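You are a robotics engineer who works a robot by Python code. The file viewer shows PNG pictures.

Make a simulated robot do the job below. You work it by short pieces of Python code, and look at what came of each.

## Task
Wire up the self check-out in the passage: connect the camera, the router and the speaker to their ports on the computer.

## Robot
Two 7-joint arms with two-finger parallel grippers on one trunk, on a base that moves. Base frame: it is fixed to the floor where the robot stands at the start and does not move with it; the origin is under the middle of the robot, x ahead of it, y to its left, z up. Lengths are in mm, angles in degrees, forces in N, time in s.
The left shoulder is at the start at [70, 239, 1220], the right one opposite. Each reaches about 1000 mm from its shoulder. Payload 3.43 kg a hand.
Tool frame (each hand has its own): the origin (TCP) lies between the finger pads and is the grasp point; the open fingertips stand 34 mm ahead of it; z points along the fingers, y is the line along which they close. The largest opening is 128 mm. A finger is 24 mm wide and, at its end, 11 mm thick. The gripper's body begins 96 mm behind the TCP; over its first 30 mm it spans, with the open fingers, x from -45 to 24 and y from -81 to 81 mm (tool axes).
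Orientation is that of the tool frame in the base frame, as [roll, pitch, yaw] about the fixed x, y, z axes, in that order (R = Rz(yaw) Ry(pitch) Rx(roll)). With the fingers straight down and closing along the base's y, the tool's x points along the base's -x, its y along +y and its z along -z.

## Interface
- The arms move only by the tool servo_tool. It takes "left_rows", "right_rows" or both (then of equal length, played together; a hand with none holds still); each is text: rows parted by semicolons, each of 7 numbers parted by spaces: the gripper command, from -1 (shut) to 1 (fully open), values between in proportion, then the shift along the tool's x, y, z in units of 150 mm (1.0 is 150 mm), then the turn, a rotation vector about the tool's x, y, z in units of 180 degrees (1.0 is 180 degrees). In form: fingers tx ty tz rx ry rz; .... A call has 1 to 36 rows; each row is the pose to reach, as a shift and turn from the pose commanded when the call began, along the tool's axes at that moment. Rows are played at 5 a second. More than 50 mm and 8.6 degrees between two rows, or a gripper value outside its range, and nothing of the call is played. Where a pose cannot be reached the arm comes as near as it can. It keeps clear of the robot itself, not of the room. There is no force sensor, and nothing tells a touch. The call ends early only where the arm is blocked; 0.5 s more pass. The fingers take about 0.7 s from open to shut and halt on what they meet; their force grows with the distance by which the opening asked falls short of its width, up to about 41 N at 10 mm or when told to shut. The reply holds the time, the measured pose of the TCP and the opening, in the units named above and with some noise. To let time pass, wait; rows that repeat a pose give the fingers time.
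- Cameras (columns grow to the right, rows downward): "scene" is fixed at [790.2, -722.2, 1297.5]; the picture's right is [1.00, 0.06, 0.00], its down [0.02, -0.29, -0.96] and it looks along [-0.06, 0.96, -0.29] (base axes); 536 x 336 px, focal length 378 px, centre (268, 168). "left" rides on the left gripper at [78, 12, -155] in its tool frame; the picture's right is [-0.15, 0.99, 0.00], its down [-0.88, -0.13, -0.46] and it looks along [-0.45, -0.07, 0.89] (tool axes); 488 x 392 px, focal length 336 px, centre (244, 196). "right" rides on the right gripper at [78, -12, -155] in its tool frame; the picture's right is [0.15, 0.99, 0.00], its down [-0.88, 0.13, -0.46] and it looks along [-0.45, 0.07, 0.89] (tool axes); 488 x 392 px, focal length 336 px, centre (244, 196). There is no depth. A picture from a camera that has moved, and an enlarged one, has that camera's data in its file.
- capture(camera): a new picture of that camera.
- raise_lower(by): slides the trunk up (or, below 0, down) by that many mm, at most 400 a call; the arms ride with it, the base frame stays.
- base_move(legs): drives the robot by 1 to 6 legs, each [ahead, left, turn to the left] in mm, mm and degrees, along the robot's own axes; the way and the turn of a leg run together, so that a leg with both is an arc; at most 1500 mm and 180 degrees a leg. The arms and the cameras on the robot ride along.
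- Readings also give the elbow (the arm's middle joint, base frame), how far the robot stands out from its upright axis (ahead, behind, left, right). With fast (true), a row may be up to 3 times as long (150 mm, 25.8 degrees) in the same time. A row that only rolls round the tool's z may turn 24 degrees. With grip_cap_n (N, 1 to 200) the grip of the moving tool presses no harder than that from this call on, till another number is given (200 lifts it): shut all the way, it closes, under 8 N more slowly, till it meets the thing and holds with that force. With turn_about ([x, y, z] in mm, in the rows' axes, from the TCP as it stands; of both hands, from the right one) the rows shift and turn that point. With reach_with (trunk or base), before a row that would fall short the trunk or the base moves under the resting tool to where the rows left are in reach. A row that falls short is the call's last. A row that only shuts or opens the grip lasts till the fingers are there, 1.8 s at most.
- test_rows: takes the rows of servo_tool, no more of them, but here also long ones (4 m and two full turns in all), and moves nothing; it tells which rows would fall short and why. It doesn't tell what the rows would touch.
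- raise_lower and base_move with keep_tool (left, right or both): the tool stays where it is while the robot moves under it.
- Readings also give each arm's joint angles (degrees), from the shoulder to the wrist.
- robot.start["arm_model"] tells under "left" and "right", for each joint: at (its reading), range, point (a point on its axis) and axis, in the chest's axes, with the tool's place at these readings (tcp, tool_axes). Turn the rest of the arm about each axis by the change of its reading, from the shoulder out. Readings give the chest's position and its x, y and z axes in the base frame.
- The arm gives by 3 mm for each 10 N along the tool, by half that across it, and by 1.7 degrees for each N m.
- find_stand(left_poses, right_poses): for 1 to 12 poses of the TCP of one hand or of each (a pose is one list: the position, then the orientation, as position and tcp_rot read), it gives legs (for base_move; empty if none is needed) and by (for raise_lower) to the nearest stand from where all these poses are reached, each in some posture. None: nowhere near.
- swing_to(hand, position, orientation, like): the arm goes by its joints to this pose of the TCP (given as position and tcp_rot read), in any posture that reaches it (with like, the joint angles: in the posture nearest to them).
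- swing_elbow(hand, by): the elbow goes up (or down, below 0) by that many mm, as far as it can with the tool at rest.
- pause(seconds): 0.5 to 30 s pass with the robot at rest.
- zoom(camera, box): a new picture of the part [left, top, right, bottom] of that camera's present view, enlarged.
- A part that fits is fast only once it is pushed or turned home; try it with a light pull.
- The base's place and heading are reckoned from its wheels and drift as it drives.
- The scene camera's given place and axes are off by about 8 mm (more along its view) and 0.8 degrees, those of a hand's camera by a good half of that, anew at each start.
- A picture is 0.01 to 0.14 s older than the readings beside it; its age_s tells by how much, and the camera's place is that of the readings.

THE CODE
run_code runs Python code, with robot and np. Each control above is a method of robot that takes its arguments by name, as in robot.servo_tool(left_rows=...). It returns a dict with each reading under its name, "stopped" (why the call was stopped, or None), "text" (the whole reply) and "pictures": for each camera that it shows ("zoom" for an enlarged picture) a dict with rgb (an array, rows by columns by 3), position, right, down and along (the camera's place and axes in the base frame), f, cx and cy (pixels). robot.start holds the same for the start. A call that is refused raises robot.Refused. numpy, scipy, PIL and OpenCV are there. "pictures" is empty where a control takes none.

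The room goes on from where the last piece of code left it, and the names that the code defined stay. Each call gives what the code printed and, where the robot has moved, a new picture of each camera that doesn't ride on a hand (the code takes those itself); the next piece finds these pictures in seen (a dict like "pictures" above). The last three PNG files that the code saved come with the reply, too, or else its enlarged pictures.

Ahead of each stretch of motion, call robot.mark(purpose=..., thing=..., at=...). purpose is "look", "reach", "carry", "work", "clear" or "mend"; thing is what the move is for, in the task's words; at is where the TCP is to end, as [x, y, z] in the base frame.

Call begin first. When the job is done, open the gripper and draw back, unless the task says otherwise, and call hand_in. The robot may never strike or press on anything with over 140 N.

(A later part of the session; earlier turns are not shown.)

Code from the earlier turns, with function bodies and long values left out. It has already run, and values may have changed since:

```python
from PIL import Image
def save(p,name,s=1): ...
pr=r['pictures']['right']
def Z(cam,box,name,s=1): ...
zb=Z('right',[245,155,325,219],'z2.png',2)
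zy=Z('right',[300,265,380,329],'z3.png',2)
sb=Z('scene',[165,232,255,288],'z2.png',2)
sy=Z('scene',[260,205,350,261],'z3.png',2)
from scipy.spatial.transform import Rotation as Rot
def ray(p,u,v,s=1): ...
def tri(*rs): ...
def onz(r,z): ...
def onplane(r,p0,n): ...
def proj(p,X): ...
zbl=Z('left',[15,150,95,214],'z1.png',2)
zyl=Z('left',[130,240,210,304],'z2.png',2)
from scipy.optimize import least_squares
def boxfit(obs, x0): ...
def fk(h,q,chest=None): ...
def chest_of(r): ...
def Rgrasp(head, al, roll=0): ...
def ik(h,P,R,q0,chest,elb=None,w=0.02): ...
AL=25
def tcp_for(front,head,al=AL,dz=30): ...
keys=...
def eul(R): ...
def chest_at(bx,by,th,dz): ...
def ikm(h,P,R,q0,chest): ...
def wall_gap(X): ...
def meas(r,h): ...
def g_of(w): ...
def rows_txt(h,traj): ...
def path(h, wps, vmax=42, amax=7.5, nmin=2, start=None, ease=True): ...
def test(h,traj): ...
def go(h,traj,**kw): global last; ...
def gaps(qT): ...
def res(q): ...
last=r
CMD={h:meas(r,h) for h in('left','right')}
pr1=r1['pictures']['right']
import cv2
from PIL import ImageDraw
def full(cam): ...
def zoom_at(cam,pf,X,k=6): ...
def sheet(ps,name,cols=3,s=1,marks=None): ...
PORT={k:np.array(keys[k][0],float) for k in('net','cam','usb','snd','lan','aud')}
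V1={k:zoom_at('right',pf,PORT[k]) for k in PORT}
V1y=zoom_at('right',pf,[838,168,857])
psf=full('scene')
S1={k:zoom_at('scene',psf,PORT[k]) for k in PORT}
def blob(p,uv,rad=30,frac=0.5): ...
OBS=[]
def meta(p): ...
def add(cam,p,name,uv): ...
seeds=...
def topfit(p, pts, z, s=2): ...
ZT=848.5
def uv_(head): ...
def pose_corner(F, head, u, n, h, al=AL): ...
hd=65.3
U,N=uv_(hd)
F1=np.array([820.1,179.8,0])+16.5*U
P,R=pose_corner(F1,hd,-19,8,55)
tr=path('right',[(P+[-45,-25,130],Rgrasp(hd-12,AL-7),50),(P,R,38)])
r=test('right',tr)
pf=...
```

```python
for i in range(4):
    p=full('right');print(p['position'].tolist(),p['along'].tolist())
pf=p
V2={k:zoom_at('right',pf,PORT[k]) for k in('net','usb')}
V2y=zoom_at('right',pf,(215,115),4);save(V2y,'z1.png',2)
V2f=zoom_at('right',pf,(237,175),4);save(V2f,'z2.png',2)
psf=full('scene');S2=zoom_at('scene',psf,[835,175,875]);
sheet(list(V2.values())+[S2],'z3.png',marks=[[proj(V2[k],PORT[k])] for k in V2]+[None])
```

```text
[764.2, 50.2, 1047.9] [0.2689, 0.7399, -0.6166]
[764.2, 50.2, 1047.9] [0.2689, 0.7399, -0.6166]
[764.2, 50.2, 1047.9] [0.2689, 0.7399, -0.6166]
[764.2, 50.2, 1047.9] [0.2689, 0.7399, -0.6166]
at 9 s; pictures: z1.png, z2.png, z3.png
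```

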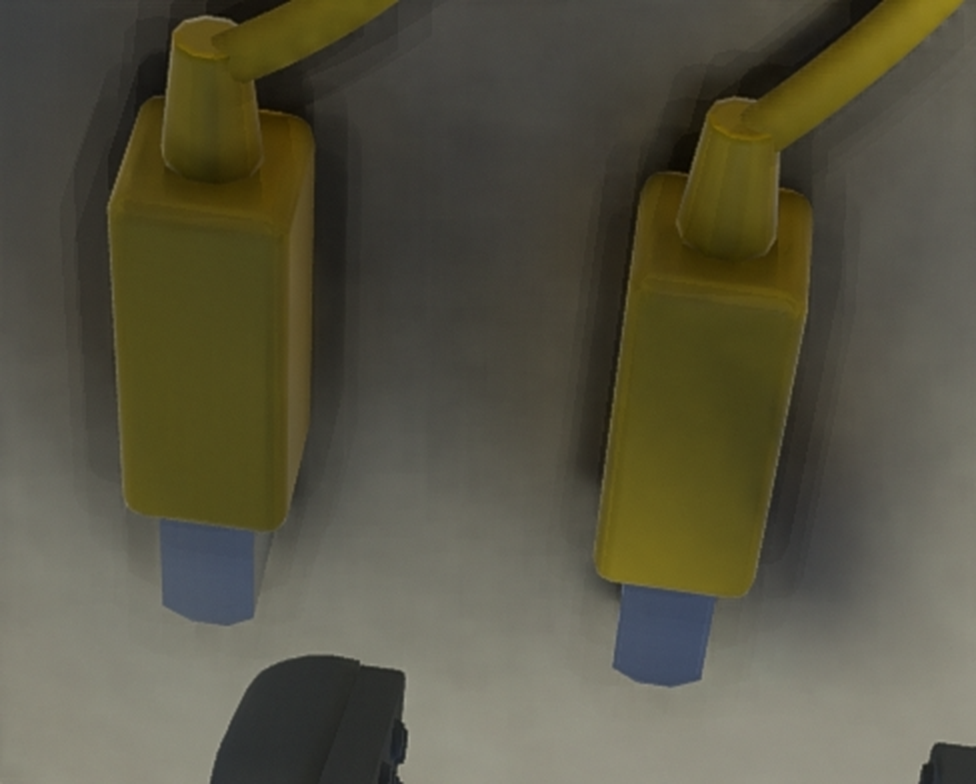

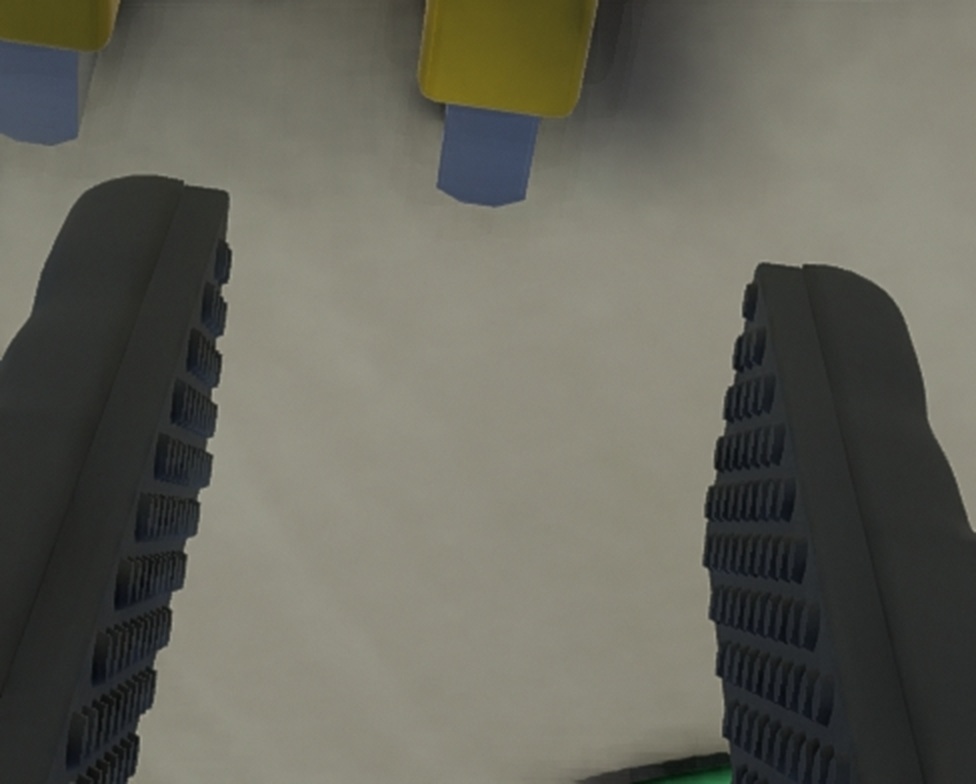

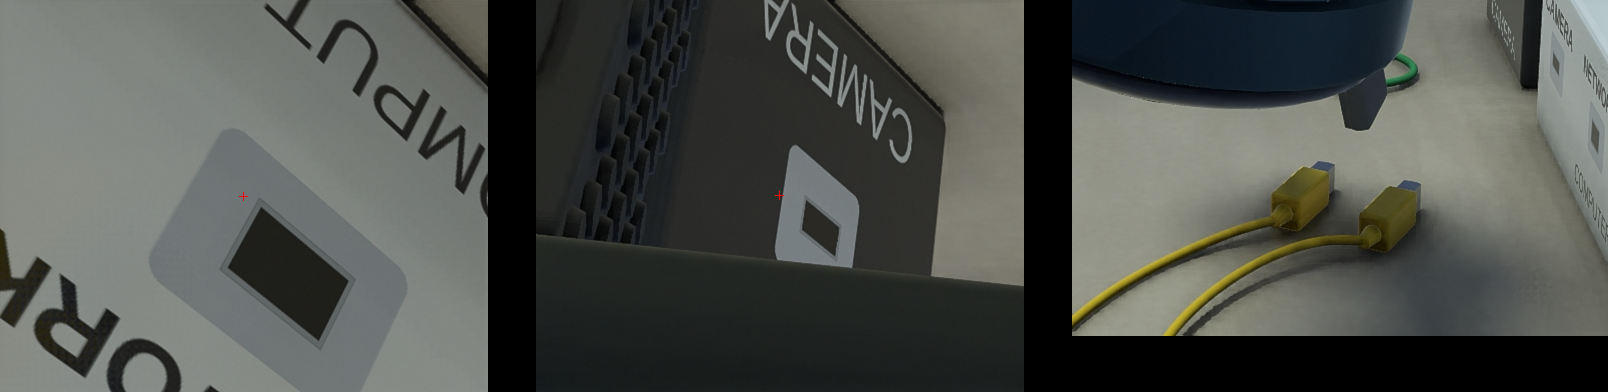

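```python
c,n=blob(V2['net'],(288,273),100);print(c,n);add('right',V2['net'],'net',c)
c,n=blob(V2['usb'],(820-536,226),30);print(c,n);add('right',V2['usb'],'usb',c)
for nm,uv in dict(y1r=(613,667),y1l=(701,679),y2r=(163,605),y2l=(254,618),y1t=(738,117),y2t=(205,36)).items(): add('right',V2y,nm,np.array(uv)/2)
for nm,uv in dict(y1r=(707,492),y1l=(746,464),y2r=(494,637),y2l=(533,610),y1t=(506,215),y2t=(293,370)).items(): add('right',V1y,nm,np.array(uv)/2)
for nm,uv in dict(y1t=(433,343),y2t=(611,386)).items(): add('scene',sy,nm,np.array(uv)/2)
CAL={'right':np.zeros(6),'scene':np.zeros(6)}
def corr(cam,p,x=None):
    x=CAL[cam] if x is None else x
    Rc=np.c_[p['right'],p['down'],p['along']];u,_,vt=np.linalg.svd(Rc);Rc=u@vt
    R2=Rc@Rot.from_rotvec(np.radians(x[3:])).as_matrix()
    q=dict(p);q['position']=np.array(p['position'])+Rc@x[:3];q['right'],q['down'],q['along']=R2.T;return q
# nominal mount from readings
Pm,Rm=meas(last,'right');print(Rm.T@(pf['position']-Pm),np.round(Rm.T@np.c_[pf['right'],pf['down'],pf['along']],4).T.tolist())
def tool_of(p):
    Rc=np.c_[p['right'],p['down'],p['along']];u,_,vt=np.linalg.svd(Rc);Rc=u@vt
    R=Rc@MR.T;return np.array(p['position'])-R@MT,R
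MT=np.array([78,-12,-155.]);al_=-(MT-[0,0,0]);al_=al_/np.linalg.norm(al_);print(al_.tolist())
MR=Rm.T@np.c_[pf['right'],pf['down'],pf['along']];u,_,vt=np.linalg.svd(MR);MR=u@vt
TOBS=[] # (picture-meta, point in tool frame, uv, sigma xyz)
def BA(verbose=True):
    names=sorted({o[2] for o in OBS if sum(1 for q in OBS if q[2]==o[2])>1})
    X0=np.array([tri(*[ray(corr(o[0],o[1]),*o[3]) for o in OBS if o[2]==n])[0] for n in names])
    ob=[o for o in OBS if o[2] in names]
    def res(x,lab=False):
        cal={'right':x[:6],'scene':x[6:12]};X=x[12:].reshape(-1,3);out=[]
        for cam,p,n,uv in ob:
            q=corr(cam,p,cal[cam]);Xi=X[names.index(n)];d=(Xi-q['position'])@q['along']
            sg=(0.2+0.0006*d) if cam=='right' else 0.4
            out+=list((proj(q,Xi)-uv)/q['f']*d/sg)
        for p,Xt,uv,sg in TOBS:
            P,R=tool_of(p);q=corr('right',p,cal['right']);Xi=P+R@Xt;d=(Xi-q['position'])@q['along']
            out+=list((proj(q,Xi)-uv)/q['f']*d/np.array(sg))
        out+=list(x[:3]/3)+list(x[3:6]/0.3)+list(x[6:9]/8)+list(x[9:12]/0.7)
        pz=[X[names.index(k),2] for k in PORT if k in names];out+=list((np.array(pz)-np.mean(pz))/0.5)
        return np.array(out)
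    s=least_squares(res,np.r_[CAL['right'],CAL['scene'],X0.ravel()])
    CAL['right'],CAL['scene']=s.x[:6],s.x[6:12];X=dict(zip(names,s.x[12:].reshape(-1,3)))
    sd=np.sqrt(np.diag(np.linalg.inv(s.jac.T@s.jac)))
    if verbose:
        print('right',np.round(CAL['right'],2).tolist(),np.round(sd[:6],2).tolist());print('scene',np.round(CAL['scene'],2).tolist())
        for i,n in enumerate(names):print(n,X[n],sd[12+3*i:15+3*i])
        f=s.fun[:2*len(ob)].reshape(-1,2);print('rms',f.std(),'worst',[(ob[i][0],ob[i][2],f[i].round(1).tolist()) for i in np.argsort(-np.abs(f).max(1))[:3]],'tool res',s.fun[2*len(ob):2*len(ob)+2*len(TOBS)])
    return X
X=BA()
P,R=tool_of(V2f)
for sgn,uv in((-1,(229,191)),(1,(759,264))):
    for q in (V2f,corr('right',V2f)):
        Xw=onplane(ray(q,*uv,2),P+R@[0,0,34],R[:,2]);print(sgn,R.T@(Xw-P))
```

```text
[288.7 274. ] 7834
[284.6 228.4] 1123
[  78.4  -12.4 -154.3] [[0.1465, 0.9892, -0.0013], [-0.8808, 0.1299, -0.4555], [-0.4504, 0.0678, 0.8902]]
[-0.44844623171741144, 0.06899172795652483, 0.8911431527717791]
right [2.75, -1.17, -4.1, -0.17, -0.09, 0.12] [2.07, 2.16, 2.29, 0.16, 0.16, 0.22]
scene [5.24, 4.53, 9.47, 0.72, -0.56, -0.73]
aud [ 966.3 -180.2  908. ] [2.3 2.8 2.8]
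cam [928.5 248.3 908. ] [1.6 2.1 2.7]
lan [953.8 -40.5 908.1] [1.9 2.4 2.7]
net [935.4 169.1 907.9] [1.6 2.  2.7]
snd [942.5  88.9 908. ] [1.7 2.2 2.7]
usb [917.4 373.1 908. ] [1.8 2.2 2.7]
y1l [822.1 204.4 877.6] [1.6 2.  3. ]
y1r [829.5 201.7 876.8] [1.7 2.  3. ]
y1t [804.3 156.  870.1] [1.7 1.9 2.9]
y2l [857.9 187.3 878.2] [1.8 2.1 3.1]
y2r [865.3 184.3 877.7] [1.8 2.1 3.1]
y2t [840.8 139.2 870.1] [1.7 1.9 2.8]
rms 0.2716679336760024 worst [('right', 'net', [0.7, 0.1]), ('right', 'y1t', [-0.3, -0.7]), ('scene', 'y1t', [0.6, -0.1])] tool res []
-1 [  9.3 -25.1  34. ]
-1 [ 10.8 -23.2  34. ]
1 [ 9.4 14.7 34. ]
1 [10.8 17.3 34. ]
at 9 s; pictures: none, as the robot has not moved
```

```python
for n in('net','usb','y1t','y2t','y1l'):
    print(n,tri(*[ray(o[1],*o[3]) for o in OBS if o[2]==n and o[0]=='right']))
# first left and right pictures, no scene camera
print('L+R start y2 tail',tri(ray(zy,238,412,2),ray(zyl,302,440,2)),'y1',tri(ray(zy,390,265,2),ray(zyl,341,270,2)))
print('L+R start b2 tail',tri(ray(zb,553,505,2),ray(zbl,655,510,2)))
TOBS=[(meta(V2f),np.array([11,-19.9,33.7]),np.array([229,191])/2,(0.3,0.8)),(meta(V2f),np.array([11,19.9,33.7]),np.array([759,264])/2,(0.3,0.8))]
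X=BA()
fr=Z('right',[150,120,330,264],'z1.png',2)
```

```text
net (array([930.2, 165.6, 913.5]), array([0.4, 0.4]))
usb (array([916.4, 369. , 908.4]), array([0.5, 0.5]))
y1t (array([805.3, 154.5, 873. ]), array([1.6, 1.6]))
y2t (array([839.1, 136.7, 877.2]), array([1.2, 1.2]))
y1l (array([822.4, 201.6, 880.6]), array([1.5, 1.5]))
L+R start y2 tail (array([841.5, 136.7, 864.5]), array([3.8, 3.8])) y1 (array([805.3, 153.8, 864.2]), array([3.2, 3.2]))
L+R start b2 tail (array([611.7,  25.3, 866.1]), array([1.6, 1.6]))
right [5.53, -0.62, -1.61, 0.01, -0.05, 0.08] [0.51, 0.76, 1.4, 0.08, 0.12, 0.21]
scene [5.09, 4.71, 13.37, 0.67, -0.65, -0.65]
aud [ 964.6 -176.8  906. ] [1.8 1.7 1.4]
cam [926.2 250.7 906. ] [0.8 1.5 1.3]
lan [951.9 -37.4 906.1] [1.3 1.5 1.3]
net [933.3 171.7 906. ] [0.8 1.3 1.2]
snd [940.4  91.7 906. ] [0.9 1.4 1.3]
usb [914.9 375.2 905.9] [0.9 1.8 1.2]
y1l [820.  206.8 875.9] [0.7 1.5 1.7]
y1r [827.3 204.2 875.1] [0.7 1.5 1.8]
y1t [802.2 158.5 868.4] [0.7 1.2 1.8]
y2l [855.7 189.8 876.4] [1.  1.5 1.9]
y2r [863.2 186.9 875.9] [1.1 1.6 2. ]
y2t [838.7 141.7 868.4] [0.8 1.2 1.6]
rms 0.30913334060436004 worst [('right', 'y1t', [-0.2, -1.0]), ('right', 'y2t', [-0.3, -0.7]), ('right', 'usb', [-0.7, 0.1])] tool res [ 0.4  0.2 -0.2  0.2]
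at 9 s; pictures: z1.png
```

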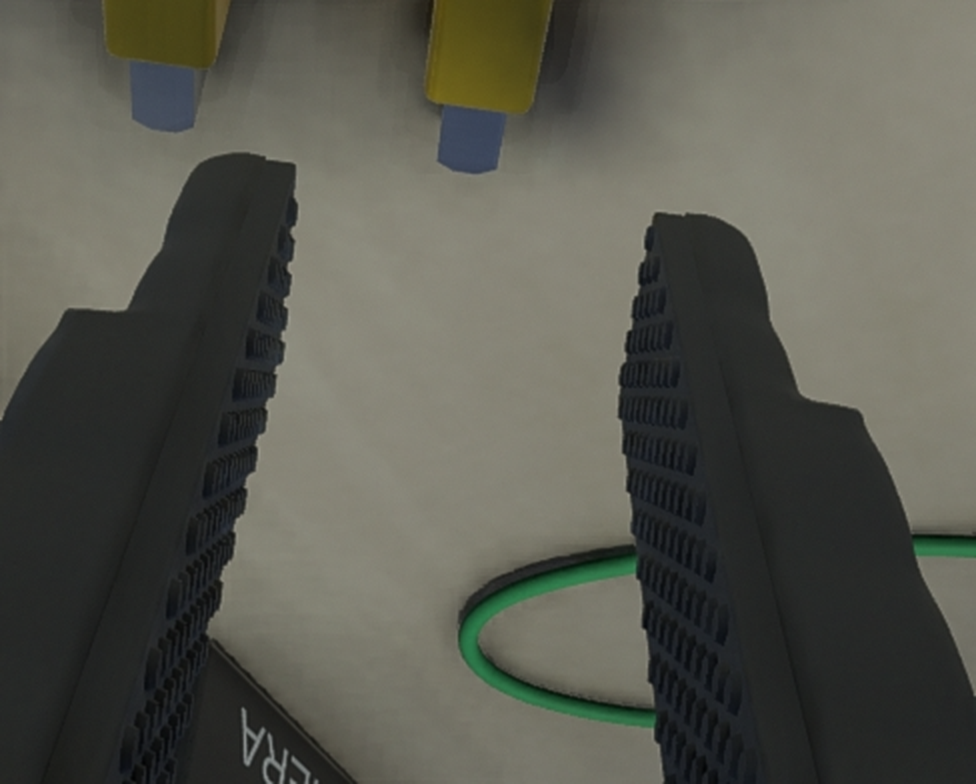

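```python
avg=(pr['rgb'].astype(float)+pr1['rgb'].astype(float))/2
a=Image.fromarray(avg.astype(np.uint8))
c1=a.crop((108,125,148,185)).resize((480,720),Image.BICUBIC);c2=a.crop((323,155,363,215)).resize((480,720),Image.BICUBIC)
S=Image.new('RGB',(960,720));S.paste(c1,(0,0));S.paste(c2,(480,0));S.save('z1.png')
def plug_edges(dim):
    L,W,H,tl,tw,th=dim[:6];E=[]
    def box(u0,u1,w,h):
        V={(a,b,c):np.array([u,b*w/2,c*h/2]) for a,u in((0,u0),(1,u1)) for b in(-1,1) for c in(-1,1)}
        for k in V:
            for j in V:
                if k<j and sum(x!=y for x,y in zip(k,j))==1:E.append((V[k],V[j]))
    box(-L,0,W,H);box(0,tl,tw,th);E.append((np.array([-L-11,0,0]),np.array([tl+3,0,0])))
    return E
def overlay(p,items,s=2,name=None):
    im=Image.fromarray(p['rgb'].astype(np.uint8));im=im.resize((int(im.width*s),int(im.height*s)),Image.LANCZOS);d=ImageDraw.Draw(im)
    for F,R,E in items:
        for a,b in E:
            d.line([*(proj(p,F+R@a)*s),*(proj(p,F+R@b)*s)],fill=(255,0,0),width=1)
    if name: im.save(name)
    return im
Rz=lambda h:Rot.from_euler('z',h,degrees=True).as_matrix()
it=[]
for k in('y1','y2'):
    tip=(X[k+'l']+X[k+'r'])/2;d=tip-X[k+'t'];h=np.degrees(np.arctan2(d[1],d[0]));print(k,h,np.linalg.norm(d[:2]))
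    F=X[k+'t']+Rz(h)@[42,0,0];F[2]=868.7;it.append((F,Rz(h),plug_edges((32,14,17,13,8.5,12.5))));print(F)
overlay(corr('right',V2y),it,2,'z2.png');overlay(corr('scene',sy),it,2,'z3.png');
```

```text
y1 65.42720130117422 51.65012552531124
[819.6 196.7 868.7]
y2 66.02958988479081 51.01792601653366
[855.8 180.1 868.7]
at 9 s; pictures: z1.png, z2.png, z3.png
```

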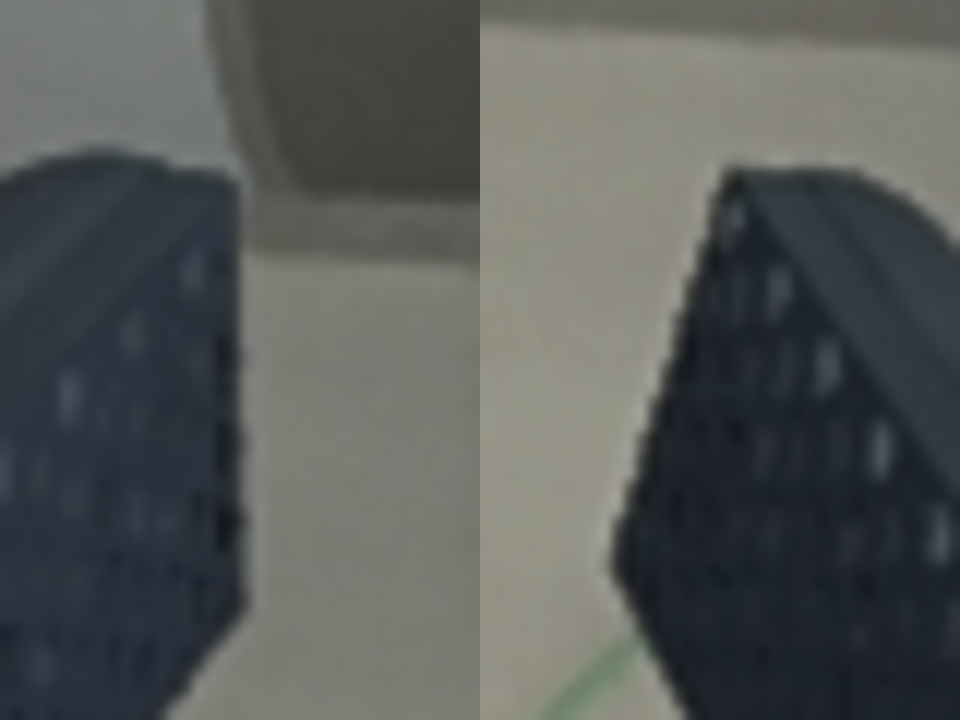

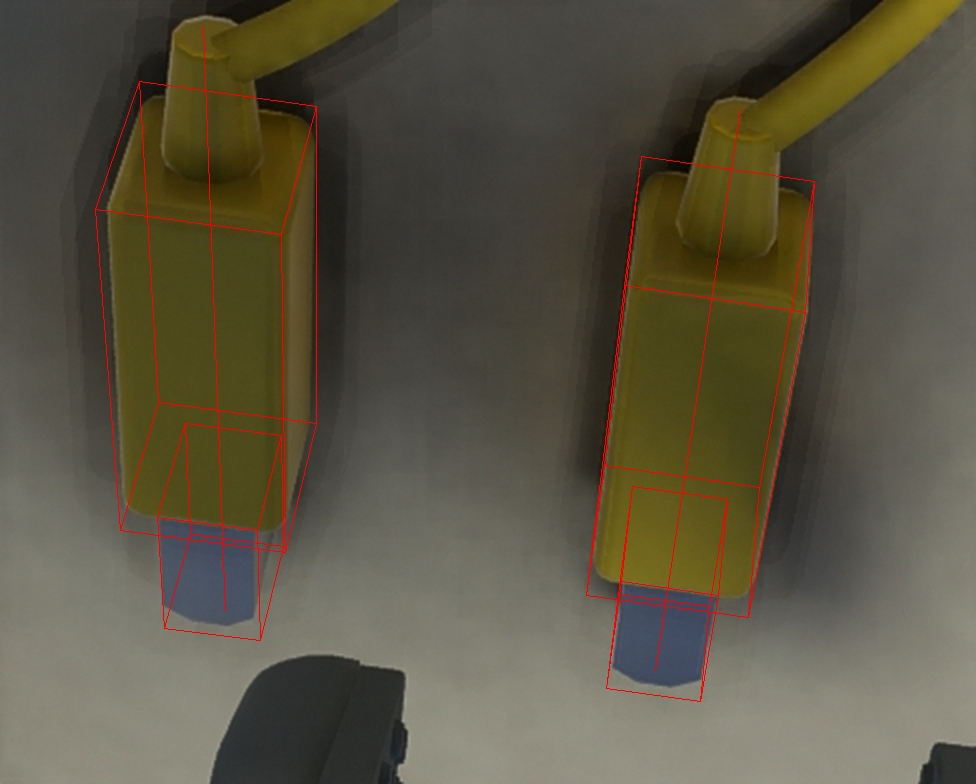

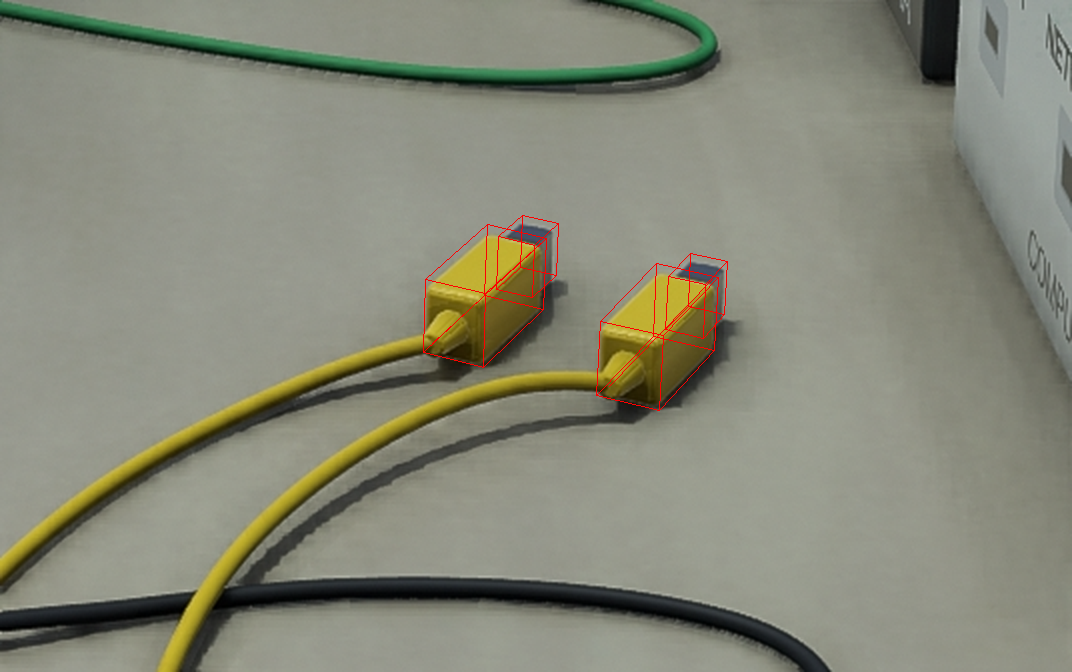

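```python
from scipy.spatial import ConvexHull
from scipy.ndimage import map_coordinates
def projN(p,X):
    v=X-p['position'];z=v@p['along'];return np.c_[p['cx']+p['f']*(v@p['right'])/z,p['cy']+p['f']*(v@p['down'])/z]
_o=np.array([[1,0,0],[0,1,0],[0,0,1],[1,1,0],[1,0,1],[0,1,1],[1,1,1],[2,1,0],[1,2,0],[2,0,1],[1,0,2],[0,2,1],[0,1,2]],float);_o/=np.linalg.norm(_o,axis=1)[:,None]
_S=np.array([[a,b,c] for a in(-1,1) for b in(-1,1) for c in(-1,1)],float)
_A=np.linspace(0,2*np.pi,24,endpoint=False)
def circ(u,r): return np.c_[np.full(24,u),r*np.cos(_A),r*np.sin(_A)]
def parts(d):
    # plug frame: x to the tip from the body's front face, y the wide way, z the thin way
    if d.get('round'):
        r=d['W']/2;body=np.r_[circ(0,r-.3),circ(-.3,r),circ(-d['L']+.3,r),circ(-d['L'],r-.3)]
        tip=np.r_[circ(0,d['tw']/2),circ(d['tl']-d['cl'],d['tw']/2),circ(d['tl'],d['tw']/2-d['cw'])]
    else:
        r=d['r'];h=np.array([d['L']/2-r,d['W']/2-r,d['H']/2-r])
        body=np.concatenate([s*(h+r*_o) for s in _S])-[d['L']/2,0,0]
        tip=np.array([[u,b*(d['tw']/2-c_),c*(d['th']/2-c_)] for u,c_ in((0,0),(d['tl']-d['cl'],0),(d['tl'],d['cw'])) for b in(-1,1) for c in(-1,1)])
    rel=np.r_[circ(-d['L'],d['r0']),circ(-d['L']-d['rl'],d['r1'])]
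    return [body,tip,rel]
DIM={'y':dict(L=32,W=16,H=14,r=1.5,tl=12.5,tw=12,th=8,cl=2.5,cw=1.5,r0=4,r1=2.6,rl=10),
     'b':dict(L=32,W=19,H=11,r=1.5,tl=11,tw=12.5,th=5,cl=2.5,cw=1.5,r0=4,r1=2.6,rl=10),
     'g':dict(round=1,L=32,W=13,tl=14,tw=3.6,cl=2.5,cw=1.2,r0=4,r1=2.6,rl=10)}
def Rp(a): return Rot.from_euler('xyz',[a[2],a[1],a[0]],degrees=True).as_matrix() # yaw,pitch,roll
def finger_hulls(P,R,w):
    out=[]
    for s in(-1,1):
        out.append(P+np.array([[x,s*(w/2+y),z] for z,hx,t in((34.5,12.5,11.5),(-5,14.5,19),(-96,16,25)) for x in(-hx,hx) for y in(-.3,t)])@R.T)
    return out
def inside(pts,poly,m):
    eq=ConvexHull(poly).equations;return (pts@eq[:,:2].T+eq[:,2]).max(1)<m
def fit_plug(pics,d,x0,free=(0,1,3),dfree=(),occ=(),rng=(2.0,1.0,0.6,0.5),use=(0,1,2),prior=None,offs=False,show=None,s=2,wts=None):
    # x = Fx,Fy,Fz,yaw,pitch,roll
    x=np.array(x0,float);d=dict(d);free=list(free);off=np.zeros((len(pics),2))
    imgs=[cv2.GaussianBlur(p['rgb'].astype(np.float32),(0,0),0.8) for p in pics]
    for rg_ in rng:
        M=[];pl_=parts(d);R=Rp(x[3:])
        for ip,p in enumerate(pics):
            sc=p['f']/((x[:3]-p['position'])@p['along']);P2=[projN(p,x[:3]+q@R.T)+off[ip] for q in pl_];O2=[projN(p,o) for o in occ]
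            for k in use:
                hv=ConvexHull(P2[k]).vertices;a=P2[k][hv];b=np.roll(a,-1,0);ln=np.linalg.norm(b-a,axis=1);cs=np.r_[0,np.cumsum(ln)]
                t=np.arange(0,cs[-1],max(3,0.7*sc));e=np.searchsorted(cs,t,side='right')-1;t=(t-cs[e])/ln[e]
                pt=a[e]*(1-t[:,None])+b[e]*t[:,None];n=np.c_[(b-a)[e,1],-(b-a)[e,0]]/ln[e,None]
                ok=(pt[:,0]>8)&(pt[:,1]>8)&(pt[:,0]<p['rgb'].shape[1]-8)&(pt[:,1]<p['rgb'].shape[0]-8)
                for j in range(3):
                    if j!=k and not(k==0 and j==1 and (p['position']-x[:3])@R[:,0]<0): ok&=~inside(pt,P2[j],0.5*sc)
                for o in O2: ok&=~inside(pt,o,0.3*sc)
                if not ok.any(): continue
                pt,n,e,t=pt[ok],n[ok],e[ok],t[ok];h=max(2.5,rg_*sc);ss=np.arange(-h-1,h+1.01,0.5)
                Q=pt[:,None]+ss[None,:,None]*n[:,None]
                pr_=np.stack([map_coordinates(imgs[ip][...,c],[Q[...,1]-.5,Q[...,0]-.5],order=1,mode='nearest') for c in range(3)],-1)
                g=pr_[:,4:]-pr_[:,:-4];gm=g.mean(-1,keepdims=True);G=np.sqrt(gm[...,0]**2*.6+((g-gm)**2).sum(-1)*2)*np.exp(-.25*(ss[2:-2]/h)**2)
                i=G.argmax(1);gv=G.max(1);ok=(i>0)&(i<G.shape[1]-1)&(gv>5);ii=np.clip(i,1,G.shape[1]-2);ar=np.arange(len(i))
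                den=G[ar,ii-1]-2*G[ar,ii]+G[ar,ii+1];de=np.where(np.abs(den)>1e-6,.25*(G[ar,ii-1]-G[ar,ii+1])/np.where(np.abs(den)>1e-6,den,1),0)
                E=pt+(ss[2:-2][ii]+np.clip(de,-.5,.5))[:,None]*n
                M.append((ip,k,hv[e[ok]],np.roll(hv,-1)[e[ok]],t[ok],n[ok],E[ok],sc))
        def unpack(v):
            xx=x.copy();xx[free]=v[:len(free)];dd=dict(d)
            for i,k in enumerate(dfree):dd[k]=v[len(free)+i]
            oo=v[len(free)+len(dfree):].reshape(-1,2) if offs else off
            return xx,dd,oo
        def res(v):
            xx,dd,oo=unpack(v);pp=parts(dd);RR=Rp(xx[3:]);out=[]
            for ip,k,i,j,t,n,E,sc in M:
                q=projN(pics[ip],xx[:3]+(pp[k][i]*(1-t[:,None])+pp[k][j]*t[:,None])@RR.T)+oo[ip]
                out.append(((q-E)*n).sum(1)/sc*(wts[ip] if wts else 1))
            if offs: out.append(oo.ravel()*0.01)
            if prior is not None: out.append(((xx-np.array(x0))/np.array(prior))[free]*0.15)
            out.append(np.array([(dd[k]-d[k])*0.05 for k in dfree]))
            return np.concatenate(out)
        sol=least_squares(res,np.r_[x[free],[d[k] for k in dfree],off.ravel() if offs else []],loss='cauchy',f_scale=max(0.12,rg_/4))
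        x,d,off=unpack(sol.x)
    if show:
        ims=[];pl_=parts(d);R=Rp(x[3:])
        for ip,p in enumerate(pics):
            im=Image.fromarray(p['rgb'].astype(np.uint8));im=im.resize((int(im.width*s),int(im.height*s)),Image.LANCZOS);dr=ImageDraw.Draw(im)
            for q in pl_:
                P2=(projN(p,x[:3]+q@R.T)+off[ip])*s;hv=ConvexHull(P2).vertices;dr.line([tuple(P2[i]) for i in list(hv)+[hv[0]]],fill=(255,0,0))
            for m in M:
                if m[0]==ip:
                    for e in m[6]*s: dr.ellipse([e[0]-1,e[1]-1,e[0]+1,e[1]+1],fill=(0,255,255))
            ims.append({'rgb':np.array(im)})
        sheet(ims,show,cols=2)
    return x,d,float(np.median(np.abs(sol.fun))),off
pics=[corr('right',V2y),corr('right',V1y),corr('scene',sy)]
x,d,e,off=fit_plug(pics,DIM['y'],[819.4,196.2,868,65.4,0,90],free=(0,1,2,3),dfree=('L','W','H','r','tl','tw','th','cl','r0','r1','rl'),offs=True,show='z1.png',s=1.5)
print(x,{k:round(v,2) for k,v in d.items()},e,off)
x,d,e,off=fit_plug(pics,DIM['y'],[855.6,179.7,868,65.4,0,90],free=(0,1,2,3),dfree=('L','W','H','r','tl','tw','th','cl','r0','r1','rl'),offs=True)
print(x,{k:round(v,2) for k,v in d.items()},e,off)
pics=[corr('right',zb),corr('scene',sb),zbl]
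for x0 in ([571,22,868,184,0,90],[574,-18.5,868,184,0,90]):
    x,d,e,off=fit_plug(pics,DIM['b'],x0,free=(0,1,2,3),dfree=(),offs=True,rng=(8,5,3,2))
    print(x,off)
```

```text
[818.7 194.6 868.   65.    0.   90. ] {'L': np.float64(31.87), 'W': np.float64(16.11), 'H': np.float64(13.98), 'r': np.float64(2.3), 'tl': np.float64(13.22), 'tw': np.float64(12.13), 'th': np.float64(7.9), 'cl': np.float64(2.38), 'cw': 1.5, 'r0': np.float64(3.63), 'r1': np.float64(2.83), 'rl': np.float64(9.66)} 0.04268357440894245 [[-1.4 12. ]
 [ 2.3  5.1]
 [ 2.  -1.5]]
[856.7 177.  867.6  64.8   0.   90. ] {'L': np.float64(31.75), 'W': np.float64(16.06), 'H': np.float64(13.83), 'r': np.float64(2.1), 'tl': np.float64(13.26), 'tw': np.float64(12.28), 'th': np.float64(7.76), 'cl': np.float64(2.34), 'cw': 1.5, 'r0': np.float64(3.7), 'r1': np.float64(2.76), 'rl': np.float64(9.73)} 0.04197614542137598 [[10.3 14.9]
 [ 6.8  1.8]
 [-2.1 -3.8]]
[566.7  43.2 847.8 185.3   0.   90. ] [[-49.5  18.9]
 [ -3.8 -23.7]
 [-84.7  45.2]]
[560.8 -38.9 830.8 183.8   0.   90. ] [[  88.7  108. ]
 [  52.7 -129.2]
 [  18.9   73.3]]
at 9 s; pictures: z1.png
```

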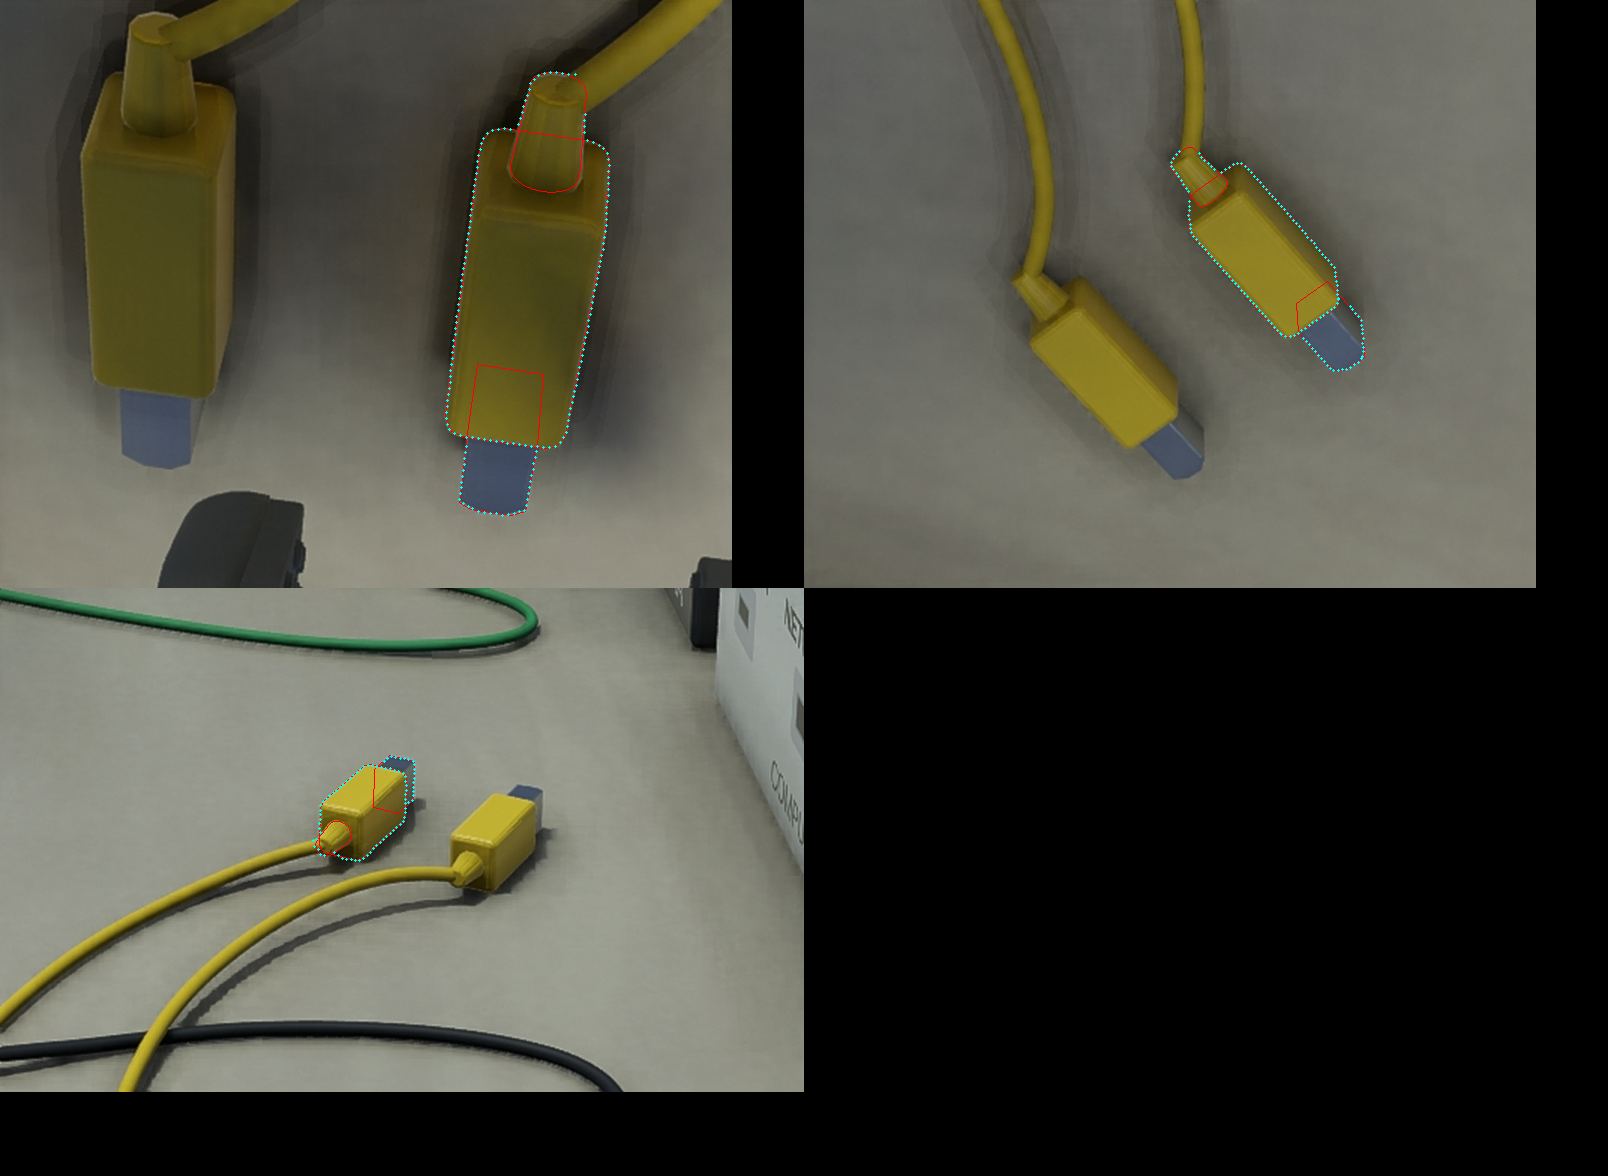

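```python
Ms=[];Ts=[]
for p_,pos,rot in((pr,[435.0,-82.2,1236.3],[-179.9,-0.1,180.0]),(pr1,[654.5,76.6,1236.4],[-180.0,-0.2,-161.8])):
    Rm=Rot.from_euler('xyz',rot,degrees=True).as_matrix();Ms.append(Rm.T@np.c_[p_['right'],p_['down'],p_['along']]);Ts.append(Rm.T@(p_['position']-pos))
    print(np.round(Ms[-1].T,4).tolist(),np.round(Ts[-1],2).tolist())
r=robot.capture(camera='right');print([k for k in r.keys()])
MR=np.mean(Ms,0);MR[2,0]=0;u,_,vt=np.linalg.svd(MR);MR=u@vt;print(np.round(MR.T,4).tolist())
P,R=tool_of(pf);print(P,P-CMD['right'][0],np.degrees(Rot.from_matrix(R@CMD['right'][1].T).as_rotvec()).round(2).tolist())
TOBS=[(meta(V2f),np.array([11,-19.9,33.7]),np.array([229,191])/2,(0.2,0.8)),(meta(V2f),np.array([11,19.9,33.7]),np.array([759,264])/2,(0.2,0.8)),
(meta(pr1),np.array([11,-64.85,33.7]),np.array([127.9,140.1]),(0.3,0.8)),(meta(pr1),np.array([11,64.85,33.7]),np.array([343.6,169.0]),(0.3,0.8)),
(meta(pr1),np.array([-11,-64.85,33.7]),np.array([128.6,176.0]),(0.3,0.8)),(meta(pr1),np.array([-11,64.85,33.7]),np.array([333.9,202.2]),(0.3,0.8))]
X=BA()
DIM['y'].update(L=32,W=16,H=14,r=2.3,tl=13.1,tw=12.05,th=7.9,cl=2.4,r0=3.66,r1=2.8,rl=9.7)
for x0 in([819,196,868,65,0,90],[855.6,179.7,868,65,0,90]):
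    for ps_ in([V2y],[V2y,V1y]):
        x,d,e,off=fit_plug([corr('right',p) for p in ps_],DIM['y'],x0,free=(0,1,2,3));print(x,e)
```

```text
[[0.1476, 0.989, -0.0009], [-0.8806, 0.1311, -0.4553], [-0.4502, 0.0681, 0.8904]] [77.97, -12.47, -154.64]
[[0.1435, 0.9897, 0.0003], [-0.88, 0.1277, -0.4576], [-0.4529, 0.0654, 0.8891]] [77.4, -11.89, -154.83]
['stopped', 'text', 'taken', 'pictures']
[[0.1456, 0.9893, -0.0001], [-0.8803, 0.1295, -0.4564], [-0.4515, 0.0666, 0.8898]]
[810.4 178.7 940.2] [0.1 1.  0.8] [-0.09, -0.03, -0.07]
right [5.87, -1.29, -1.25, 0.01, -0.08, 0.14] [0.37, 0.43, 0.44, 0.06, 0.09, 0.18]
scene [4.12, 5.39, 13.35, 0.68, -0.61, -0.6]
aud [ 963.9 -177.2  905.2] [1.6 0.9 1.1]
cam [926.  250.6 905.2] [0.7 1.2 1. ]
lan [951.5 -37.7 905.3] [1.2 0.9 1. ]
net [933.  171.5 905.2] [0.8 0.9 0.9]
snd [940.   91.5 905.2] [0.9 1.  1. ]
usb [914.9 375.1 905.1] [0.8 1.5 0.9]
y1l [819.7 206.7 875.1] [0.6 1.2 1.5]
y1r [827.1 204.1 874.3] [0.7 1.3 1.6]
y1t [801.9 158.4 867.6] [0.6 1.  1.6]
y2l [855.5 189.7 875.7] [1.  1.3 1.7]
y2r [862.9 186.8 875.1] [1.1 1.3 1.8]
y2t [838.4 141.6 867.6] [0.7 0.8 1.3]
rms 0.3074537939844671 worst [('right', 'y1t', [-0.2, -0.9]), ('right', 'usb', [-0.8, 0.1]), ('right', 'y2t', [-0.3, -0.7])] tool res [ 0.3  0.7 -0.1  0.6  0.1  0.2 -0.2  0.5 -0.3 -1.1  0.2 -0.8]
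[818.8 195.4 869.2  65.    0.   90. ] 0.026932323539779354
[818.8 195.5 869.   64.9   0.   90. ] 0.04992627637562117
[854.9 178.8 869.1  65.1   0.   90. ] 0.028213799853816494
[854.8 178.6 869.3  65.    0.   90. ] 0.05275603192594097
at 9 s; pictures: none, as the robot has not moved
```

```python
ZT=860.5
for k in PORT: PORT[k]=X[k].copy()
def sync(p=None,rot=True):
    p=p or full('right');P,R=tool_of(p);print('sync',P-CMD['right'][0],np.degrees(Rot.from_matrix(R@CMD['right'][1].T).as_rotvec()).round(2).tolist())
    CMD['right']=(P,R if rot else CMD['right'][1]);return p
sync(pf)
def tip_rows(F,head,side,w,h,s0,s1,op,u=-18,ths=(0,10,23,38,52,60)):
    # side=+1 rolls the plug to its left; w,h its width and height as it stands
    out=[]
    for i,t in enumerate(ths):
        s=s0+(s1-s0)*min(1,t/36);a=np.radians(t)
        n=w/2-w*np.cos(a)+s*np.sin(a);hh=w*np.sin(a)+s*np.cos(a)
        out.append((*pose_corner(F,head,u,side*(n+op/2),hh),op))
    return out
F=np.array([818.8,195.4,869]);hd=65.
arc=tip_rows(F,hd,1,14,16,11.5,13,38)
pre=[(*pose_corner(F,hd,-18,-11+19,24),38),(*pose_corner(F,hd,-18,-10+19,12),38)]
tr=path('right',pre,vmax=14,nmin=3)+arc
print(np.array([t[0] for t in tr]))
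robot.mark(purpose='work',thing='network cable plug: roll it onto its wide side',at=[float(x) for x in tr[-1][0]])
go('right',tr)
pf=full('right');z=zoom_at('right',pf,F+[-15,-5,0],3);save(z,'z1.png',2)
```

```text
sync [0.1 1.  0.8] [-0.09, -0.03, -0.07]
[[808.5 178.8 937. ]
 [805.1 179.  930.1]
 [802.4 179.3 919.8]
 [801.7 179.6 912.1]
 [801.6 179.7 908.4]
 [798.8 181.  907.9]
 [796.8 182.  910.6]
 [793.4 183.5 913.3]
 [788.9 185.6 915.2]
 [784.7 187.6 915.4]
 [782.3 188.7 915. ]]
t 12.2 stopped None | pos [782.1 188.  915.2] err [-0.2 -0.7  0.2] rot err [-0.  -0.1  0.2] w 38.2 
 q [76.8, 29.2, -88.6, 113.2, -118.4, 70.2, -140.4] elb [774.4, -239.8, 1139.4] chest [221.8, 21.6, 1226.9]
at 12 s; pictures: scene, z1.png
```

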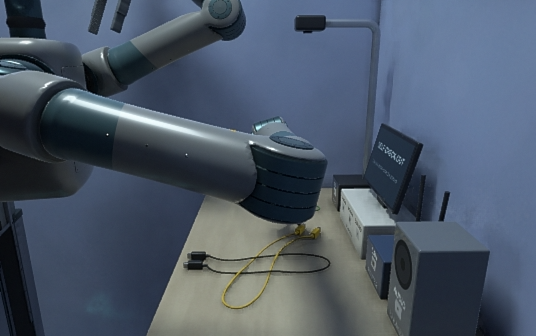

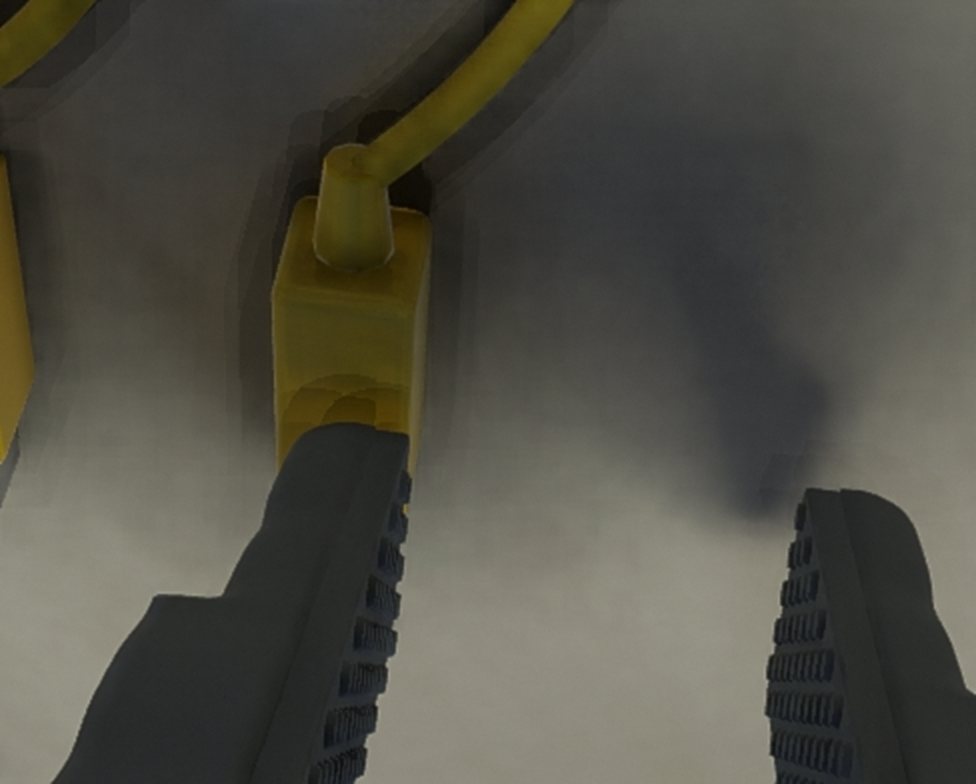

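```python
psf=full('scene');zs=zoom_at('scene',corr('scene',psf),F)
P,R=tool_of(pf);occ=finger_hulls(P,R,38.2)
U,N=uv_(65)
for roll,z0 in((90,868.8),(0,867.8)):
    x,d,e,off=fit_plug([corr('right',z)],DIM['y'],[*(F+5*N)[:2],z0,65,0,roll],free=(0,1,3),occ=occ,rng=(3,2,1,.6));print(x,e,(x[:3]-F)@N,(x[:3]-F)@U)
x,d,e,off=fit_plug([corr('right',z),corr('scene',zs)],DIM['y'],[*(F+5*N)[:2],868.8,65,0,90],free=(0,1,2,3,4,5),occ=occ,rng=(3,2,1,.6),show='z1.png',s=1.6);print(x,e)
save(zs,'z2.png',2)
```

```text
[816.8 197.6 868.8  65.4   0.   90. ] 0.041069633120041554 2.705613274981194 1.1637002282098228
[818.4 197.1 867.8  60.1   0.    0. ] 0.11241497285144485 1.0647680246038582 1.3849476927720823
[817.5 198.6 867.   65.6   0.2  90.4] 0.049882817842866634
at 12 s; pictures: z1.png, z2.png
```

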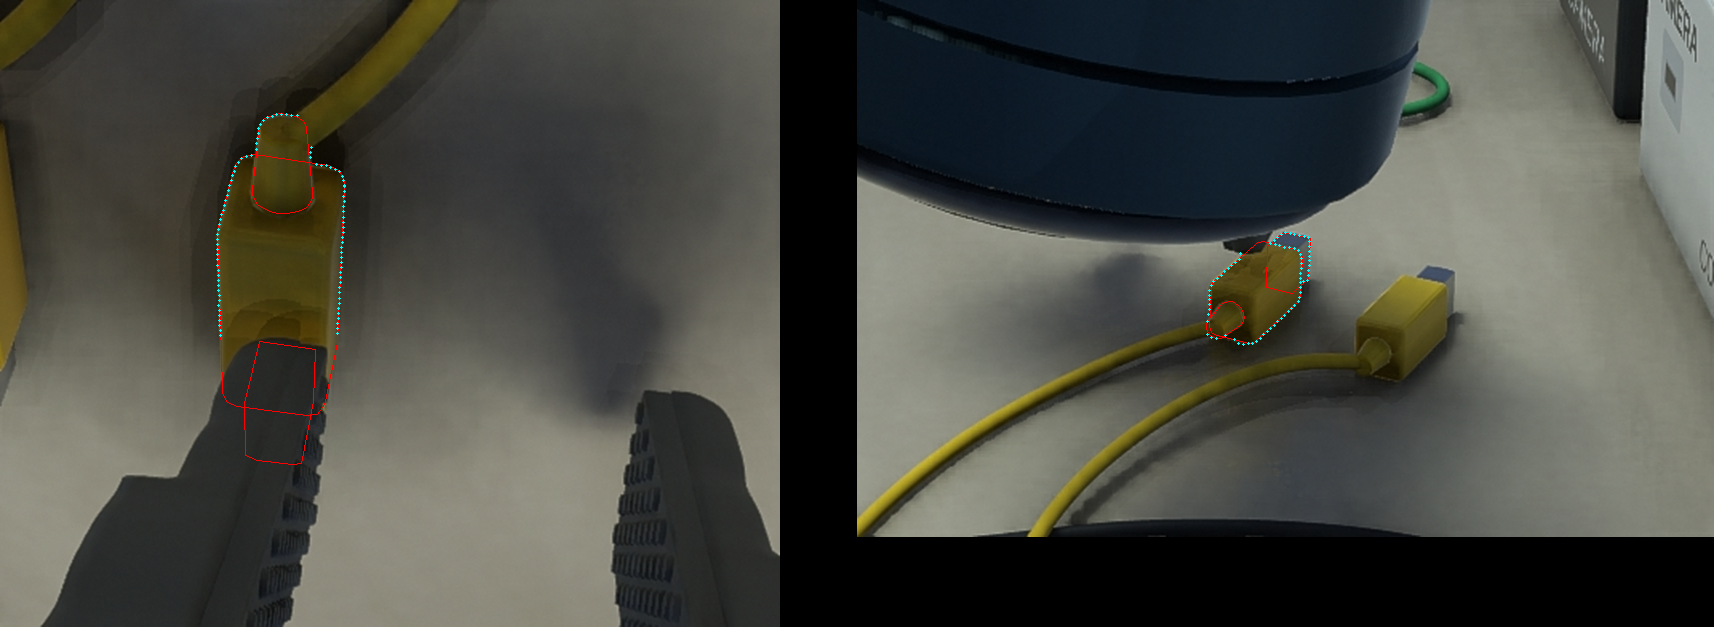

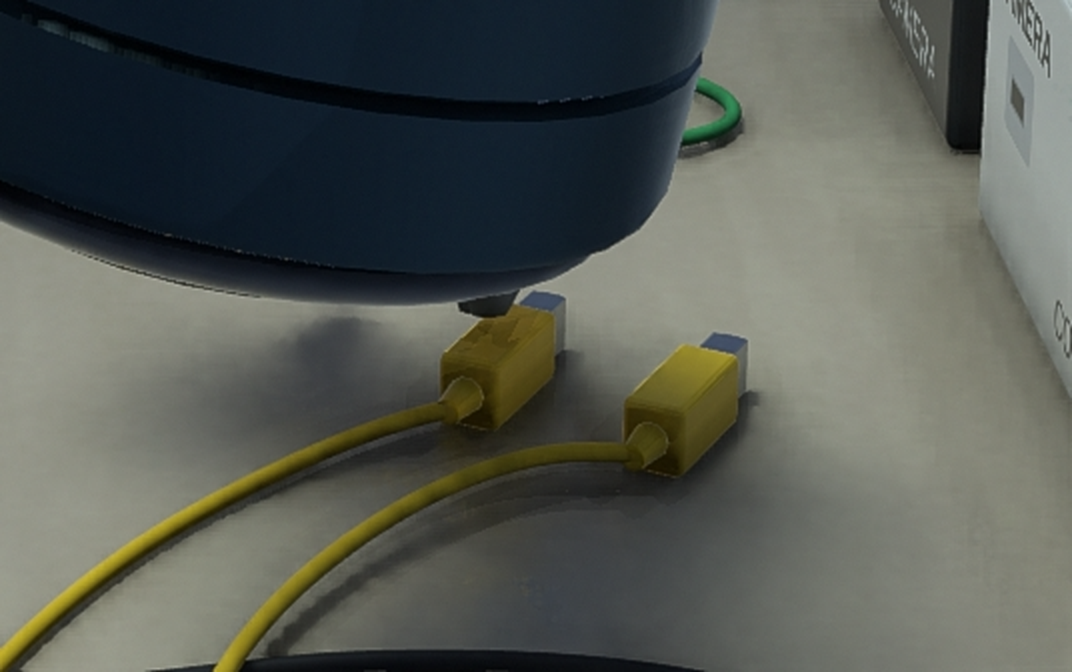

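```python
q=corr('scene',zs);P,R=tool_of(pf);sync(pf)
E=[(np.array([12,y,34.]),np.array([-12,y,34.])) for y in(-19.1,-30.1)]+[(np.array([x,-19.1,34.]),np.array([x,-30.1,34.])) for x in(12,-12)]+[(np.array([12,y,34.]),np.array([12,y,20.])) for y in(-19.1,-30.1)]
im=overlay(q,[(P,R,E),(np.array([817.5,198.6,867]),Rp([65.5,0,90]),plug_edges((32,16,14,13,12,8)))],6);im.crop((1200,750,1900,1350)).save('z1.png')
print(P+R@[12,-19.1,34])
# both hand-camera views of the untouched second plug
z2_=zoom_at('right',corr('right',pf),[848,165,868],4)
x,d,e,off=fit_plug([corr('right',z2_),corr('right',V2y)],DIM['y'],[854.9,178.8,868.5,65,0,90],free=(0,1,2,3),occ=occ);print(x,e)
x,d,e,off=fit_plug([corr('right',z2_)],DIM['y'],[854.9,178.8,868.5,65,0,90],free=(0,1,2,3),occ=occ,show='z2.png');print(x,e)
x,d,e,off=fit_plug([corr('right',z2_),q],DIM['y'],[854.9,178.8,868.5,65,0,90],free=(0,1,2,3),occ=occ);print(x,e)
```

```text
sync [-0.1 -0.3  0.9] [-0.06, -0.11, 0.21]
[801.1 183.5 880.1]
[855.5 179.6 868.   65.2   0.   90. ] 0.06511297451420897
[854.7 179.  869.2  65.    0.   90. ] 0.03763092296213316
[855.8 179.9 867.4  65.2   0.   90. ] 0.08134953497629738
at 12 s; pictures: z1.png, z2.png
```

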